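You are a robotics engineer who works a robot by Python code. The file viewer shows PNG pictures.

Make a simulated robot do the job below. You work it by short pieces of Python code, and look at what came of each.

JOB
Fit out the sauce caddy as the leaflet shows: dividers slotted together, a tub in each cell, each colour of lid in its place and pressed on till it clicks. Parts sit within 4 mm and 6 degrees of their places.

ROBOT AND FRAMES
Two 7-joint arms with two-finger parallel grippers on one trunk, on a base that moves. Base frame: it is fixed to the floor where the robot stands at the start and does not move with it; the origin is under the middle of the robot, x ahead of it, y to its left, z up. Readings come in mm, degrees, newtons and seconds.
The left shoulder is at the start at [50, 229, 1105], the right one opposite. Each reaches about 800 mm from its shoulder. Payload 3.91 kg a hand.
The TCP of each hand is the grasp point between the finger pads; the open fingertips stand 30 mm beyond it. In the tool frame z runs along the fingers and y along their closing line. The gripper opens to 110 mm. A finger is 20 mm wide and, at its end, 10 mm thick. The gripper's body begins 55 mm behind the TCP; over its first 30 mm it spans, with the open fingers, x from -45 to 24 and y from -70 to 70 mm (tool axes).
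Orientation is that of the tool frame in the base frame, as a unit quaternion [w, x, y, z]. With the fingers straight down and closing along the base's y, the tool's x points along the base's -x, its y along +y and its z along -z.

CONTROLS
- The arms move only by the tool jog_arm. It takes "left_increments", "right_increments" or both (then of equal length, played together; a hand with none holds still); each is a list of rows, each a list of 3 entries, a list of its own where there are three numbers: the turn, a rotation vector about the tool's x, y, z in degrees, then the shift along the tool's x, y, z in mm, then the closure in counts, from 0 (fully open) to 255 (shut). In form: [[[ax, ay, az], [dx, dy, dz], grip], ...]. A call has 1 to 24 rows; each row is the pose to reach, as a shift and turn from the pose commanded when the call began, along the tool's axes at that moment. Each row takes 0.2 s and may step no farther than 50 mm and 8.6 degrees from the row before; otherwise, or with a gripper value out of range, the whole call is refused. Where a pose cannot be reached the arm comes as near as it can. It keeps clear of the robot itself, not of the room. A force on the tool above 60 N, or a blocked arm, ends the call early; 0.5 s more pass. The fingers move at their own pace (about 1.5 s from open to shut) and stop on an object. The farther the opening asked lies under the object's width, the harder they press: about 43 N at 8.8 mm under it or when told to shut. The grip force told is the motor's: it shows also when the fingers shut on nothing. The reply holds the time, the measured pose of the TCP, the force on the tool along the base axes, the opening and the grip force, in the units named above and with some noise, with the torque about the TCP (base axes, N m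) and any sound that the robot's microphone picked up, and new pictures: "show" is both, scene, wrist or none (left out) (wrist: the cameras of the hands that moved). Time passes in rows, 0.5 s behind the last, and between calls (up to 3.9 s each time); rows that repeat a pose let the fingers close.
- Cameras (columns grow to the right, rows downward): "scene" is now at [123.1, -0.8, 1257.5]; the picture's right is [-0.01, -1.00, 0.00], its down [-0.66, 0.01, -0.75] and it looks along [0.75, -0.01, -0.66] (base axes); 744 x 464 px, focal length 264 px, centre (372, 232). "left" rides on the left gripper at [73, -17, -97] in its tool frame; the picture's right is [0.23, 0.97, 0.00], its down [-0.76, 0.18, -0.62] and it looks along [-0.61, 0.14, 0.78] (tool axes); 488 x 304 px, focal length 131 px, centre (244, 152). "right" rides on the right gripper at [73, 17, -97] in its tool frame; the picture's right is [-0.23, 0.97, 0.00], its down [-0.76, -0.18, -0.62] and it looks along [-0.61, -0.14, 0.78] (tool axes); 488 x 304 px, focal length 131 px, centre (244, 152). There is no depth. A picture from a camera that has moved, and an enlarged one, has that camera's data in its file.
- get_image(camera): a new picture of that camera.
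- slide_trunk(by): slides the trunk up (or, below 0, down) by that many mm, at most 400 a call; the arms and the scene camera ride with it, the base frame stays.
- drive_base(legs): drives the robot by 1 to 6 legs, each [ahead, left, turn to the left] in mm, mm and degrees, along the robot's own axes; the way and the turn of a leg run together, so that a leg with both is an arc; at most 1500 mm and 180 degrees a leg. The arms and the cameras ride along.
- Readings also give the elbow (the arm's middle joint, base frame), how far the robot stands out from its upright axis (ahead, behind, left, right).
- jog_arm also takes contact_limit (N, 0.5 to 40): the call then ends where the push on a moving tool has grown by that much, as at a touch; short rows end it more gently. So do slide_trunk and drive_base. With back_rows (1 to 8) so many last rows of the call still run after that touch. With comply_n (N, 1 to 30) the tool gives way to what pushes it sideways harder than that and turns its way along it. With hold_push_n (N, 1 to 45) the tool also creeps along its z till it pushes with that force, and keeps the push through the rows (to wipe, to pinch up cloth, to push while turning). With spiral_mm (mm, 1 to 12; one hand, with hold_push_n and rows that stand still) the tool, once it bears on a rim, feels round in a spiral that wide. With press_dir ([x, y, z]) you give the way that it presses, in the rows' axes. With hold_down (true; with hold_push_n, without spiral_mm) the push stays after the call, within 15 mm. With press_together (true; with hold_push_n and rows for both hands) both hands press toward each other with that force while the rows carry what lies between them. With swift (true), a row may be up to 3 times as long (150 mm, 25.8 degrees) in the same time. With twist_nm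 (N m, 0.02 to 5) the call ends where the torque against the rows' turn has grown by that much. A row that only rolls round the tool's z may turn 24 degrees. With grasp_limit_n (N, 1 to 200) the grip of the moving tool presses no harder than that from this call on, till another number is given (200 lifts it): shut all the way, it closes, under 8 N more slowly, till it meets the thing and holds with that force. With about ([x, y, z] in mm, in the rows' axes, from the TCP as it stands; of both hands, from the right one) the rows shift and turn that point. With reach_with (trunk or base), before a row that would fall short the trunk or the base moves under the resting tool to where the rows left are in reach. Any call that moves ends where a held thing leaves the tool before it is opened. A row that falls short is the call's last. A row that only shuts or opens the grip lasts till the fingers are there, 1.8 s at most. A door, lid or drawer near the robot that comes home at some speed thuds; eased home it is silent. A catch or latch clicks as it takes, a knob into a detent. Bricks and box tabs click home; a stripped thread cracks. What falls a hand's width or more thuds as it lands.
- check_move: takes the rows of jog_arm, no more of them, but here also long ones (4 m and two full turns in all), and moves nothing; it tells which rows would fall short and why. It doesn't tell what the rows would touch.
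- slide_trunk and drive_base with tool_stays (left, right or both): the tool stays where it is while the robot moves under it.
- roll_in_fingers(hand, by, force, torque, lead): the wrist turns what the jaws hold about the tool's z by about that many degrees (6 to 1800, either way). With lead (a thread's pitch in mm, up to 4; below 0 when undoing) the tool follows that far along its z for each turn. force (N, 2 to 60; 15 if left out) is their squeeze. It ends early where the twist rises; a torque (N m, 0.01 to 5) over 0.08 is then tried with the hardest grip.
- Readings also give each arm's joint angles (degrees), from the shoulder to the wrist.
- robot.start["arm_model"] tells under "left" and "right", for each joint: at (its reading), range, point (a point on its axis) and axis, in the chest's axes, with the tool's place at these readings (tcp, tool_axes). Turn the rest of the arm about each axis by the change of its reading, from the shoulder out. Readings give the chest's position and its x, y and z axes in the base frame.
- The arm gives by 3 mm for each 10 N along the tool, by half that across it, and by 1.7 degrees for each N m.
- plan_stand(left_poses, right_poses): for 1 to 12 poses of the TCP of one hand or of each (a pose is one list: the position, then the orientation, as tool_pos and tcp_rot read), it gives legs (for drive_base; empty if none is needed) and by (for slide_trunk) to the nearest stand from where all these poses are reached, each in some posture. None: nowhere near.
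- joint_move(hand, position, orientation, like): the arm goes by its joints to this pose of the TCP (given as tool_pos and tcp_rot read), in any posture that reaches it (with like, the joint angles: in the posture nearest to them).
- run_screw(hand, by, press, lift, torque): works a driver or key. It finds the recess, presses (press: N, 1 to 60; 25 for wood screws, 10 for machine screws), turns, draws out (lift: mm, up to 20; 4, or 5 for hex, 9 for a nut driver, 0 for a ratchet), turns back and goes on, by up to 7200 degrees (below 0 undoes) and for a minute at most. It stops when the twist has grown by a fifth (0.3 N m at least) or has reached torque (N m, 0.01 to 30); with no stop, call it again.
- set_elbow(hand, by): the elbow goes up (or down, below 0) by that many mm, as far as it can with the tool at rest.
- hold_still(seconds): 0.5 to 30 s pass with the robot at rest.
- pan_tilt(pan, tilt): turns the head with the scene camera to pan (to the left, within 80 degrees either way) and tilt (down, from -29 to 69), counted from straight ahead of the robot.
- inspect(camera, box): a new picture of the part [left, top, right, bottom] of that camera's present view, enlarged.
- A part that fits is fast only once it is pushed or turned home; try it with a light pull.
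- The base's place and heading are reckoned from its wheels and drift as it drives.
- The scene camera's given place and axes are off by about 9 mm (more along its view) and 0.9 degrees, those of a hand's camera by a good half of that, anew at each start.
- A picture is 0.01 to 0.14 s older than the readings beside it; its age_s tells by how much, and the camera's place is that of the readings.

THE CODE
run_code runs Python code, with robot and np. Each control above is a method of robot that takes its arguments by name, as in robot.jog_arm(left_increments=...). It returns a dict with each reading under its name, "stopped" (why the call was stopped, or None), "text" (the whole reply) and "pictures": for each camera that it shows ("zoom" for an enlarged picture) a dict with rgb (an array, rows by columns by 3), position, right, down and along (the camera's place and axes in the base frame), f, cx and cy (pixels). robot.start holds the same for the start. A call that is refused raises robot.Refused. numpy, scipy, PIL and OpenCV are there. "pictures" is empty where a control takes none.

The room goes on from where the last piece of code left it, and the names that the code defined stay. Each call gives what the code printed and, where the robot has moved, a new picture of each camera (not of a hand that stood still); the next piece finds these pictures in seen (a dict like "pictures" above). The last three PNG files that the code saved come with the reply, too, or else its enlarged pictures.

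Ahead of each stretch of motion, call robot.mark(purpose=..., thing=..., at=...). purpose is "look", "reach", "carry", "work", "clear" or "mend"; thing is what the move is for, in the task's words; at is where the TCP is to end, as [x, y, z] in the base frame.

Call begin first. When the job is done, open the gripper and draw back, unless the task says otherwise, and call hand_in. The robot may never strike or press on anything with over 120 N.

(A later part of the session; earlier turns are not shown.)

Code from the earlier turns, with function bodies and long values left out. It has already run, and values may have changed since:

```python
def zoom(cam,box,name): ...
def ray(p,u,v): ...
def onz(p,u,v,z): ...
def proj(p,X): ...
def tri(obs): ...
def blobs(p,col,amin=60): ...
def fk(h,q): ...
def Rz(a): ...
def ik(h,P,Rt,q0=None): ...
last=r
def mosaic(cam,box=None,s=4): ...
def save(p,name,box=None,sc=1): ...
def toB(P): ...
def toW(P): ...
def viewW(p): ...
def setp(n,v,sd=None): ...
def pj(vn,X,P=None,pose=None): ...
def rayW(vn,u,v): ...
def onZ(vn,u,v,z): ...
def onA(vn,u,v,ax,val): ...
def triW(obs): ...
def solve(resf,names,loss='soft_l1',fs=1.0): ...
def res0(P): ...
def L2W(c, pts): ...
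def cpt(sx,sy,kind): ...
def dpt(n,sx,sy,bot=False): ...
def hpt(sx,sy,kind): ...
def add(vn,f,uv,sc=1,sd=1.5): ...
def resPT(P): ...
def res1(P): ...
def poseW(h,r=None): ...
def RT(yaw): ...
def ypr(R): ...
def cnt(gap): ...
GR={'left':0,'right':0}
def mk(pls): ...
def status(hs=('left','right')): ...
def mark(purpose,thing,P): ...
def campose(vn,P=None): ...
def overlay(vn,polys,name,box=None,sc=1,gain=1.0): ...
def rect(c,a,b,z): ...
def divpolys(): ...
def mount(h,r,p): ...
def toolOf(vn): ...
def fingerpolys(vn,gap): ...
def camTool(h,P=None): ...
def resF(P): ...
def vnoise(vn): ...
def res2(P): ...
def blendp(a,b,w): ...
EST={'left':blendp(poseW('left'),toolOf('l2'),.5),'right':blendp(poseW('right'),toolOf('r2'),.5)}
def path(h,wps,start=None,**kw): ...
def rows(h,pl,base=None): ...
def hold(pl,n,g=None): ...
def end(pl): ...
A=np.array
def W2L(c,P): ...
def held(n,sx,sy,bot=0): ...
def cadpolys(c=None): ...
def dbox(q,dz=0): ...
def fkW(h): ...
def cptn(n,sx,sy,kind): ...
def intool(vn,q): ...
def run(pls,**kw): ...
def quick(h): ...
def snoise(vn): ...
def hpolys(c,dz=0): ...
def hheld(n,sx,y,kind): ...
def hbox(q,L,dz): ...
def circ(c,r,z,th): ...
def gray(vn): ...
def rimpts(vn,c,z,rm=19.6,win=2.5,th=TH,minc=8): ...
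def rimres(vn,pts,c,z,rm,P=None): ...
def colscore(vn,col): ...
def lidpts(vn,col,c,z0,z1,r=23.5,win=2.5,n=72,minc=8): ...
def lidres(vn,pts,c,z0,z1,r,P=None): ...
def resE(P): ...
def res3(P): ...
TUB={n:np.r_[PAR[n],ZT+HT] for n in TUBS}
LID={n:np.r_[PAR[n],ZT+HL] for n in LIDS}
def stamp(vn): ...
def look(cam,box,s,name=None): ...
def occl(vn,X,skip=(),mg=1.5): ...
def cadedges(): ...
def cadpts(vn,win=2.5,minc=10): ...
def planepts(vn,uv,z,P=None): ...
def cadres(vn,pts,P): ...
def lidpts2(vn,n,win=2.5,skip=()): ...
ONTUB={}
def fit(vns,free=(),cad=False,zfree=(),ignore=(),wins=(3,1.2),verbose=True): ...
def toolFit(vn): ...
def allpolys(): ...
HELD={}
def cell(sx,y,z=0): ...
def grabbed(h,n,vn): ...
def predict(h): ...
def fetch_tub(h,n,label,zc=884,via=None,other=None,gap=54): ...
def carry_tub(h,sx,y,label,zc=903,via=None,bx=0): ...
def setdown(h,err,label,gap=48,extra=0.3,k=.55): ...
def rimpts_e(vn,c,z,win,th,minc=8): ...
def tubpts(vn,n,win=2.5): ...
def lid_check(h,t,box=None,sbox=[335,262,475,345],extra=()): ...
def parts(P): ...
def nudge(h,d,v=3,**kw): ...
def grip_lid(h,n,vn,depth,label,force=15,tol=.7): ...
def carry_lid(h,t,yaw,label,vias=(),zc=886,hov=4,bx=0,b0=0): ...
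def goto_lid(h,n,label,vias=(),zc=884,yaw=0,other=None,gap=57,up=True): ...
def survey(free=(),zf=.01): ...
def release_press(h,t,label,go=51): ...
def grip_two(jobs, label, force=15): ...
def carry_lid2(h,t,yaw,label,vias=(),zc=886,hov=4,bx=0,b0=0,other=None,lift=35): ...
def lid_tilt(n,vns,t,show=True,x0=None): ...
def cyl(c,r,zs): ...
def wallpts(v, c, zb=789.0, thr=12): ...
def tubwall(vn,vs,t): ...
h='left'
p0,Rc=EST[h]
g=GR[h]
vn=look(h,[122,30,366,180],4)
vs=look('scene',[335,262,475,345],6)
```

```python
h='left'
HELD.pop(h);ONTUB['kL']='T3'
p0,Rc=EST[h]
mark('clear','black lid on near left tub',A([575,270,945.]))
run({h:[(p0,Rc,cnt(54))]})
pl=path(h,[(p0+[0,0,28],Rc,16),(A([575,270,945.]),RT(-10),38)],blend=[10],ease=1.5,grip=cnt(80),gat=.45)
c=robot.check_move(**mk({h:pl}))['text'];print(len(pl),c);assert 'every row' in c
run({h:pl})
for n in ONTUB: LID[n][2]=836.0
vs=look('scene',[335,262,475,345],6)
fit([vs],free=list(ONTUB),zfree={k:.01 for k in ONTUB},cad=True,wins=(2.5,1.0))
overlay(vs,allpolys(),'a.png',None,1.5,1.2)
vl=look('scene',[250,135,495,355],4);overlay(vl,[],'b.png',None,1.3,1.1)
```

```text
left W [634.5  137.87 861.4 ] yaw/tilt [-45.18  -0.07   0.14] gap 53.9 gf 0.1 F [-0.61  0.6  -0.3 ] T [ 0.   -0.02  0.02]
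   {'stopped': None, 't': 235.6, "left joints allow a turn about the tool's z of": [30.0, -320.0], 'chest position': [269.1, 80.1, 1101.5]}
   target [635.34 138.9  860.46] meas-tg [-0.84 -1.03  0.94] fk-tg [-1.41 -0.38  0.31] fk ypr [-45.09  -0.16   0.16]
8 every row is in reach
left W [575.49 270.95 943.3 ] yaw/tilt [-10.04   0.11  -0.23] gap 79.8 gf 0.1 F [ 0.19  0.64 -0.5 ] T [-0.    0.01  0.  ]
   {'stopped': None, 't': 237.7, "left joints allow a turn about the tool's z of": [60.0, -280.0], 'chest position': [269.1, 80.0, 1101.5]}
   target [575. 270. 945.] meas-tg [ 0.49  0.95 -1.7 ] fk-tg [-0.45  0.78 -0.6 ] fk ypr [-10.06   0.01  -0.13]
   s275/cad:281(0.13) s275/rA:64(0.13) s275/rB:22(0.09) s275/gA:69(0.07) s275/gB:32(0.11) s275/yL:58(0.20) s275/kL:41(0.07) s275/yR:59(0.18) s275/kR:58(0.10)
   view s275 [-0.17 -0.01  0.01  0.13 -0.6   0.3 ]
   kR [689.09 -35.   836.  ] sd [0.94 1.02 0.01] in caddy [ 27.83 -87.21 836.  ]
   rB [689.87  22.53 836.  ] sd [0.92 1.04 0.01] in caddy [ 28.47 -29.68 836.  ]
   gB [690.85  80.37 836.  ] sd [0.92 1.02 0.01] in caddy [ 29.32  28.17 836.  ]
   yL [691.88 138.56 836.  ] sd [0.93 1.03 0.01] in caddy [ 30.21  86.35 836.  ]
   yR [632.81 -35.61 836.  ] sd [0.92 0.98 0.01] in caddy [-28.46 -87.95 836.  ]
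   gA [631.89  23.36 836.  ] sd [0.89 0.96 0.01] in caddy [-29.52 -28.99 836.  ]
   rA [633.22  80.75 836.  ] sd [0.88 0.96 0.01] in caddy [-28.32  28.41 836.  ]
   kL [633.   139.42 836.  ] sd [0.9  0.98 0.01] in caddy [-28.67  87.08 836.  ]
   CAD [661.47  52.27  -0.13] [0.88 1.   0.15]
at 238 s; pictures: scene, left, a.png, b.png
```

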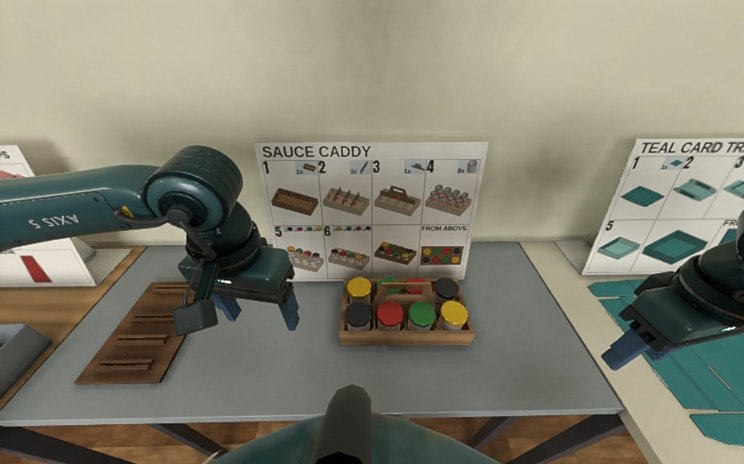

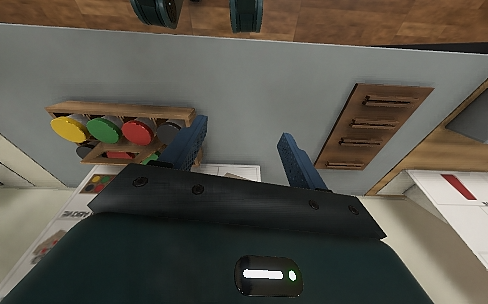

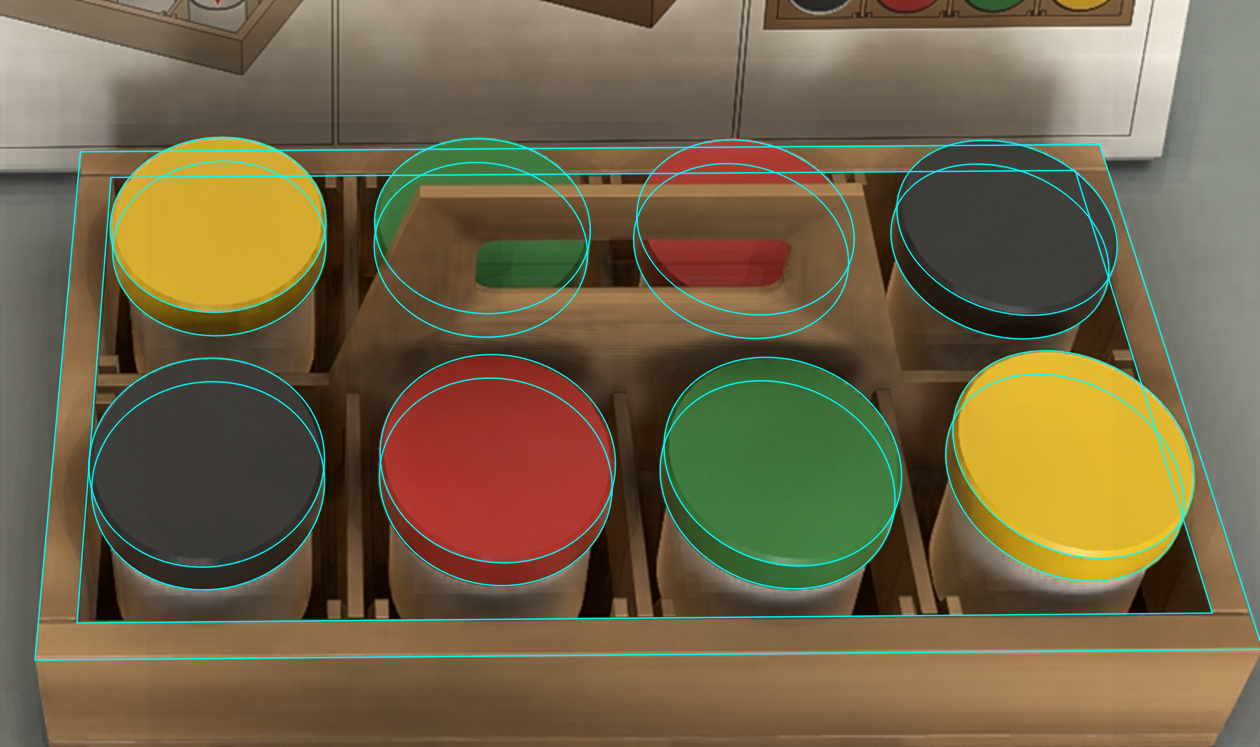

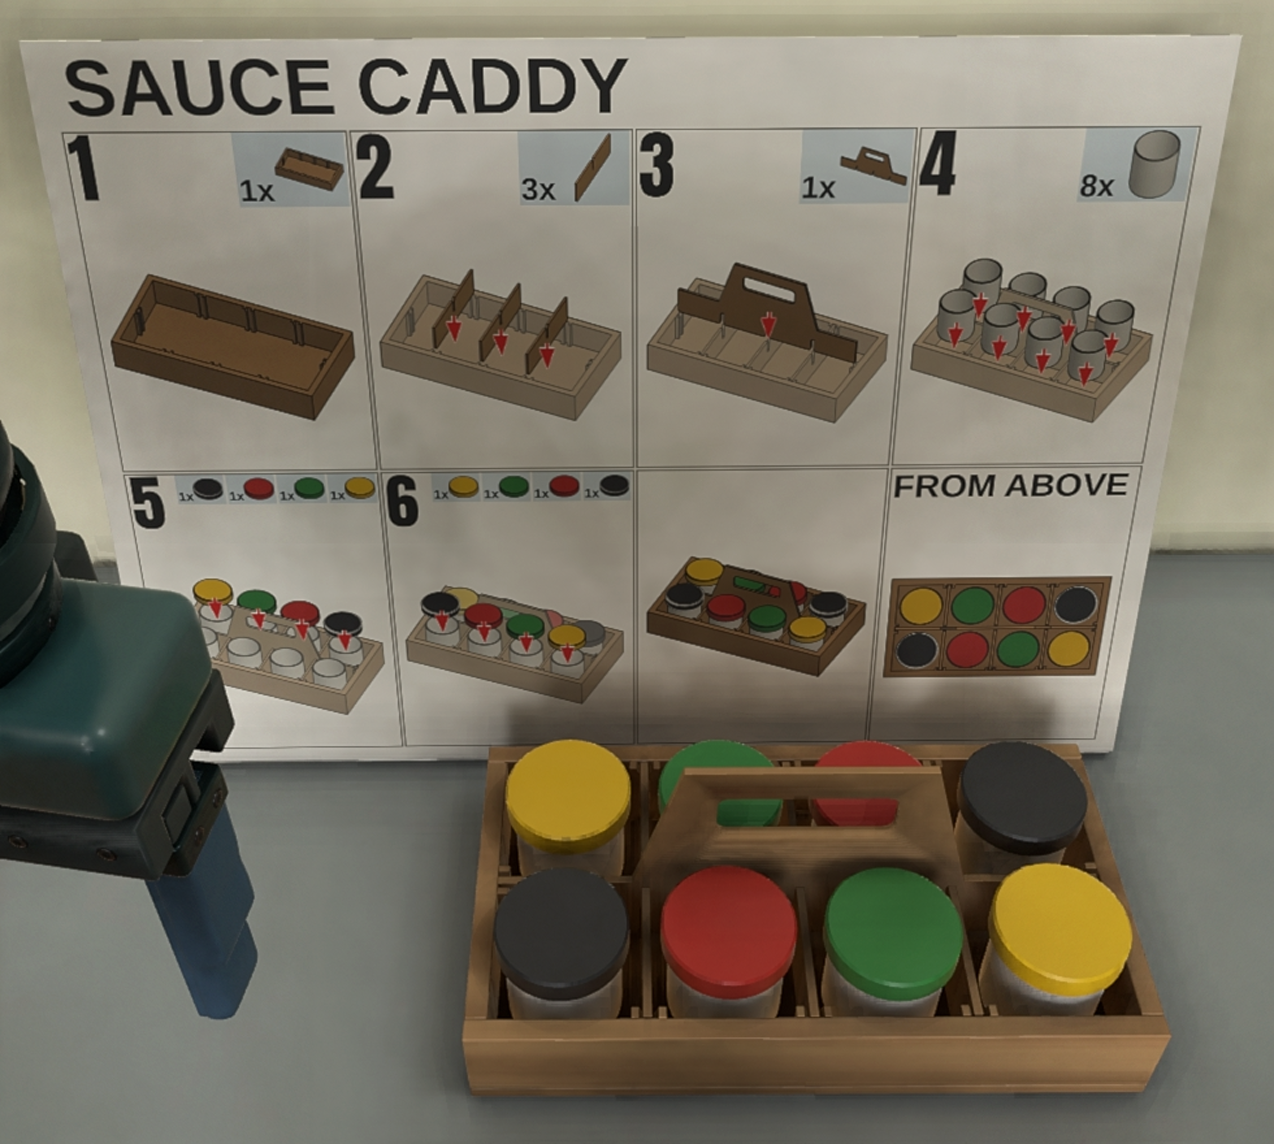

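```python
vr=look('right',[300,120,470,200],6);vl=look('left',[35,90,215,180],6)
sv={k:LID[k].copy() for k in LID}
fit([vs,vr,vl],free=list(ONTUB),zfree={k:2. for k in ONTUB},wins=(3,1.2))
overlay(vr,allpolys(),'a.png',None,1.4,1.4);overlay(vl,allpolys(),'b.png',None,1.4,1.4)
```

```text
s275/cad:280(0.19) s275/rA:66(0.09) s275/rB:23(0.11) s275/gA:70(0.08) s275/gB:32(0.08) s275/yL:62(0.21) s275/kL:44(0.28) s275/yR:66(0.20) s275/kR:61(0.13) r277/cad:121(0.21) r277/rA:61(0.39) r277/gA:37(0.28) r277/yL:27(0.25) r277/kL:56(0.11) l278/cad:142(0.29) l278/rA:72(0.13) l278/gA:69(0.14) l278/kL:19(0.09) l278/yR:65(0.09) l278/kR:26(0.17)
   view s275 [-0.1   0.02  0.08  0.11  0.04 -0.03]
   view r277 [ 0.09  0.05 -0.01  0.32 -0.6  -0.45]
   view l278 [ 0.07  0.01  0.02 -0.19 -0.31 -0.4 ]
   kR [688.29 -34.79 836.82] sd [0.22 0.2  0.25] in caddy [ 27.02 -87.   836.82]
   rB [689.75  22.45 836.  ] sd [1.56 0.49 1.88] in caddy [ 28.35 -29.75 836.  ]
   gB [690.47  80.36 836.44] sd [1.49 0.22 1.78] in caddy [ 28.94  28.15 836.44]
   yL [691.53 138.46 836.54] sd [0.19 0.17 0.19] in caddy [ 29.86  86.26 836.54]
   yR [632.01 -35.24 836.9 ] sd [0.16 0.2  0.19] in caddy [-29.26 -87.58 836.9 ]
   gA [630.9   23.67 837.21] sd [0.11 0.11 0.13] in caddy [-30.5  -28.67 837.21]
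   rA [632.27  80.91 837.29] sd [0.12 0.12 0.14] in caddy [-29.27  28.57 837.29]
   kL [632.46 139.14 836.83] sd [0.13 0.17 0.13] in caddy [-29.21  86.8  836.83]
at 238 s; pictures: a.png, b.png
```

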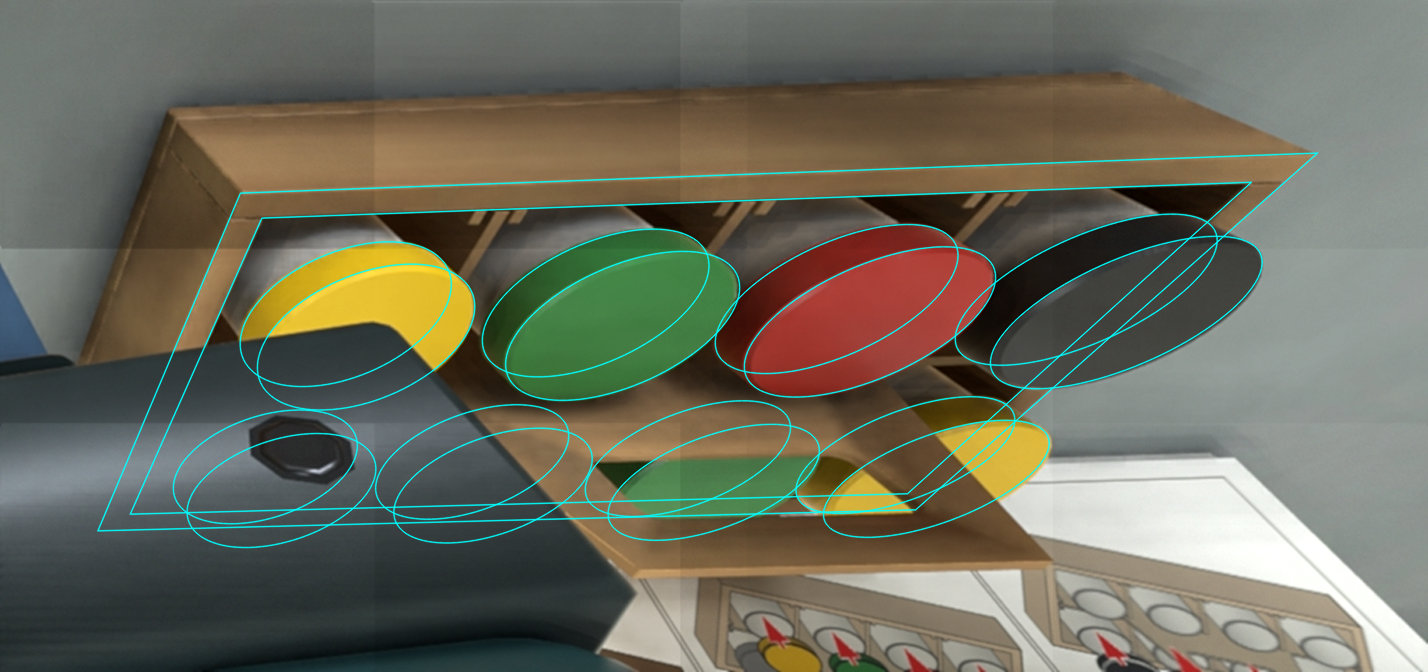

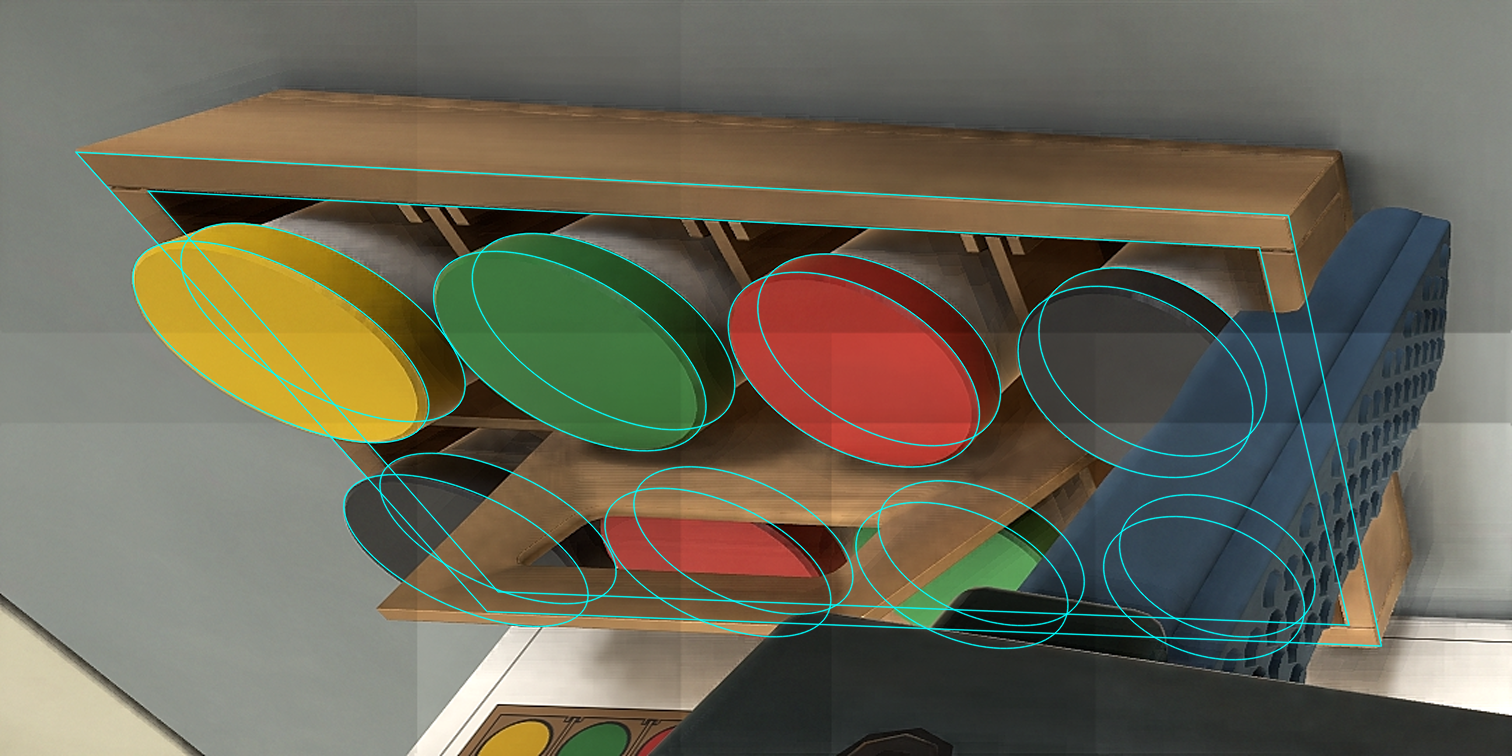

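Request:
hand_in()

```text
Handed in.
```

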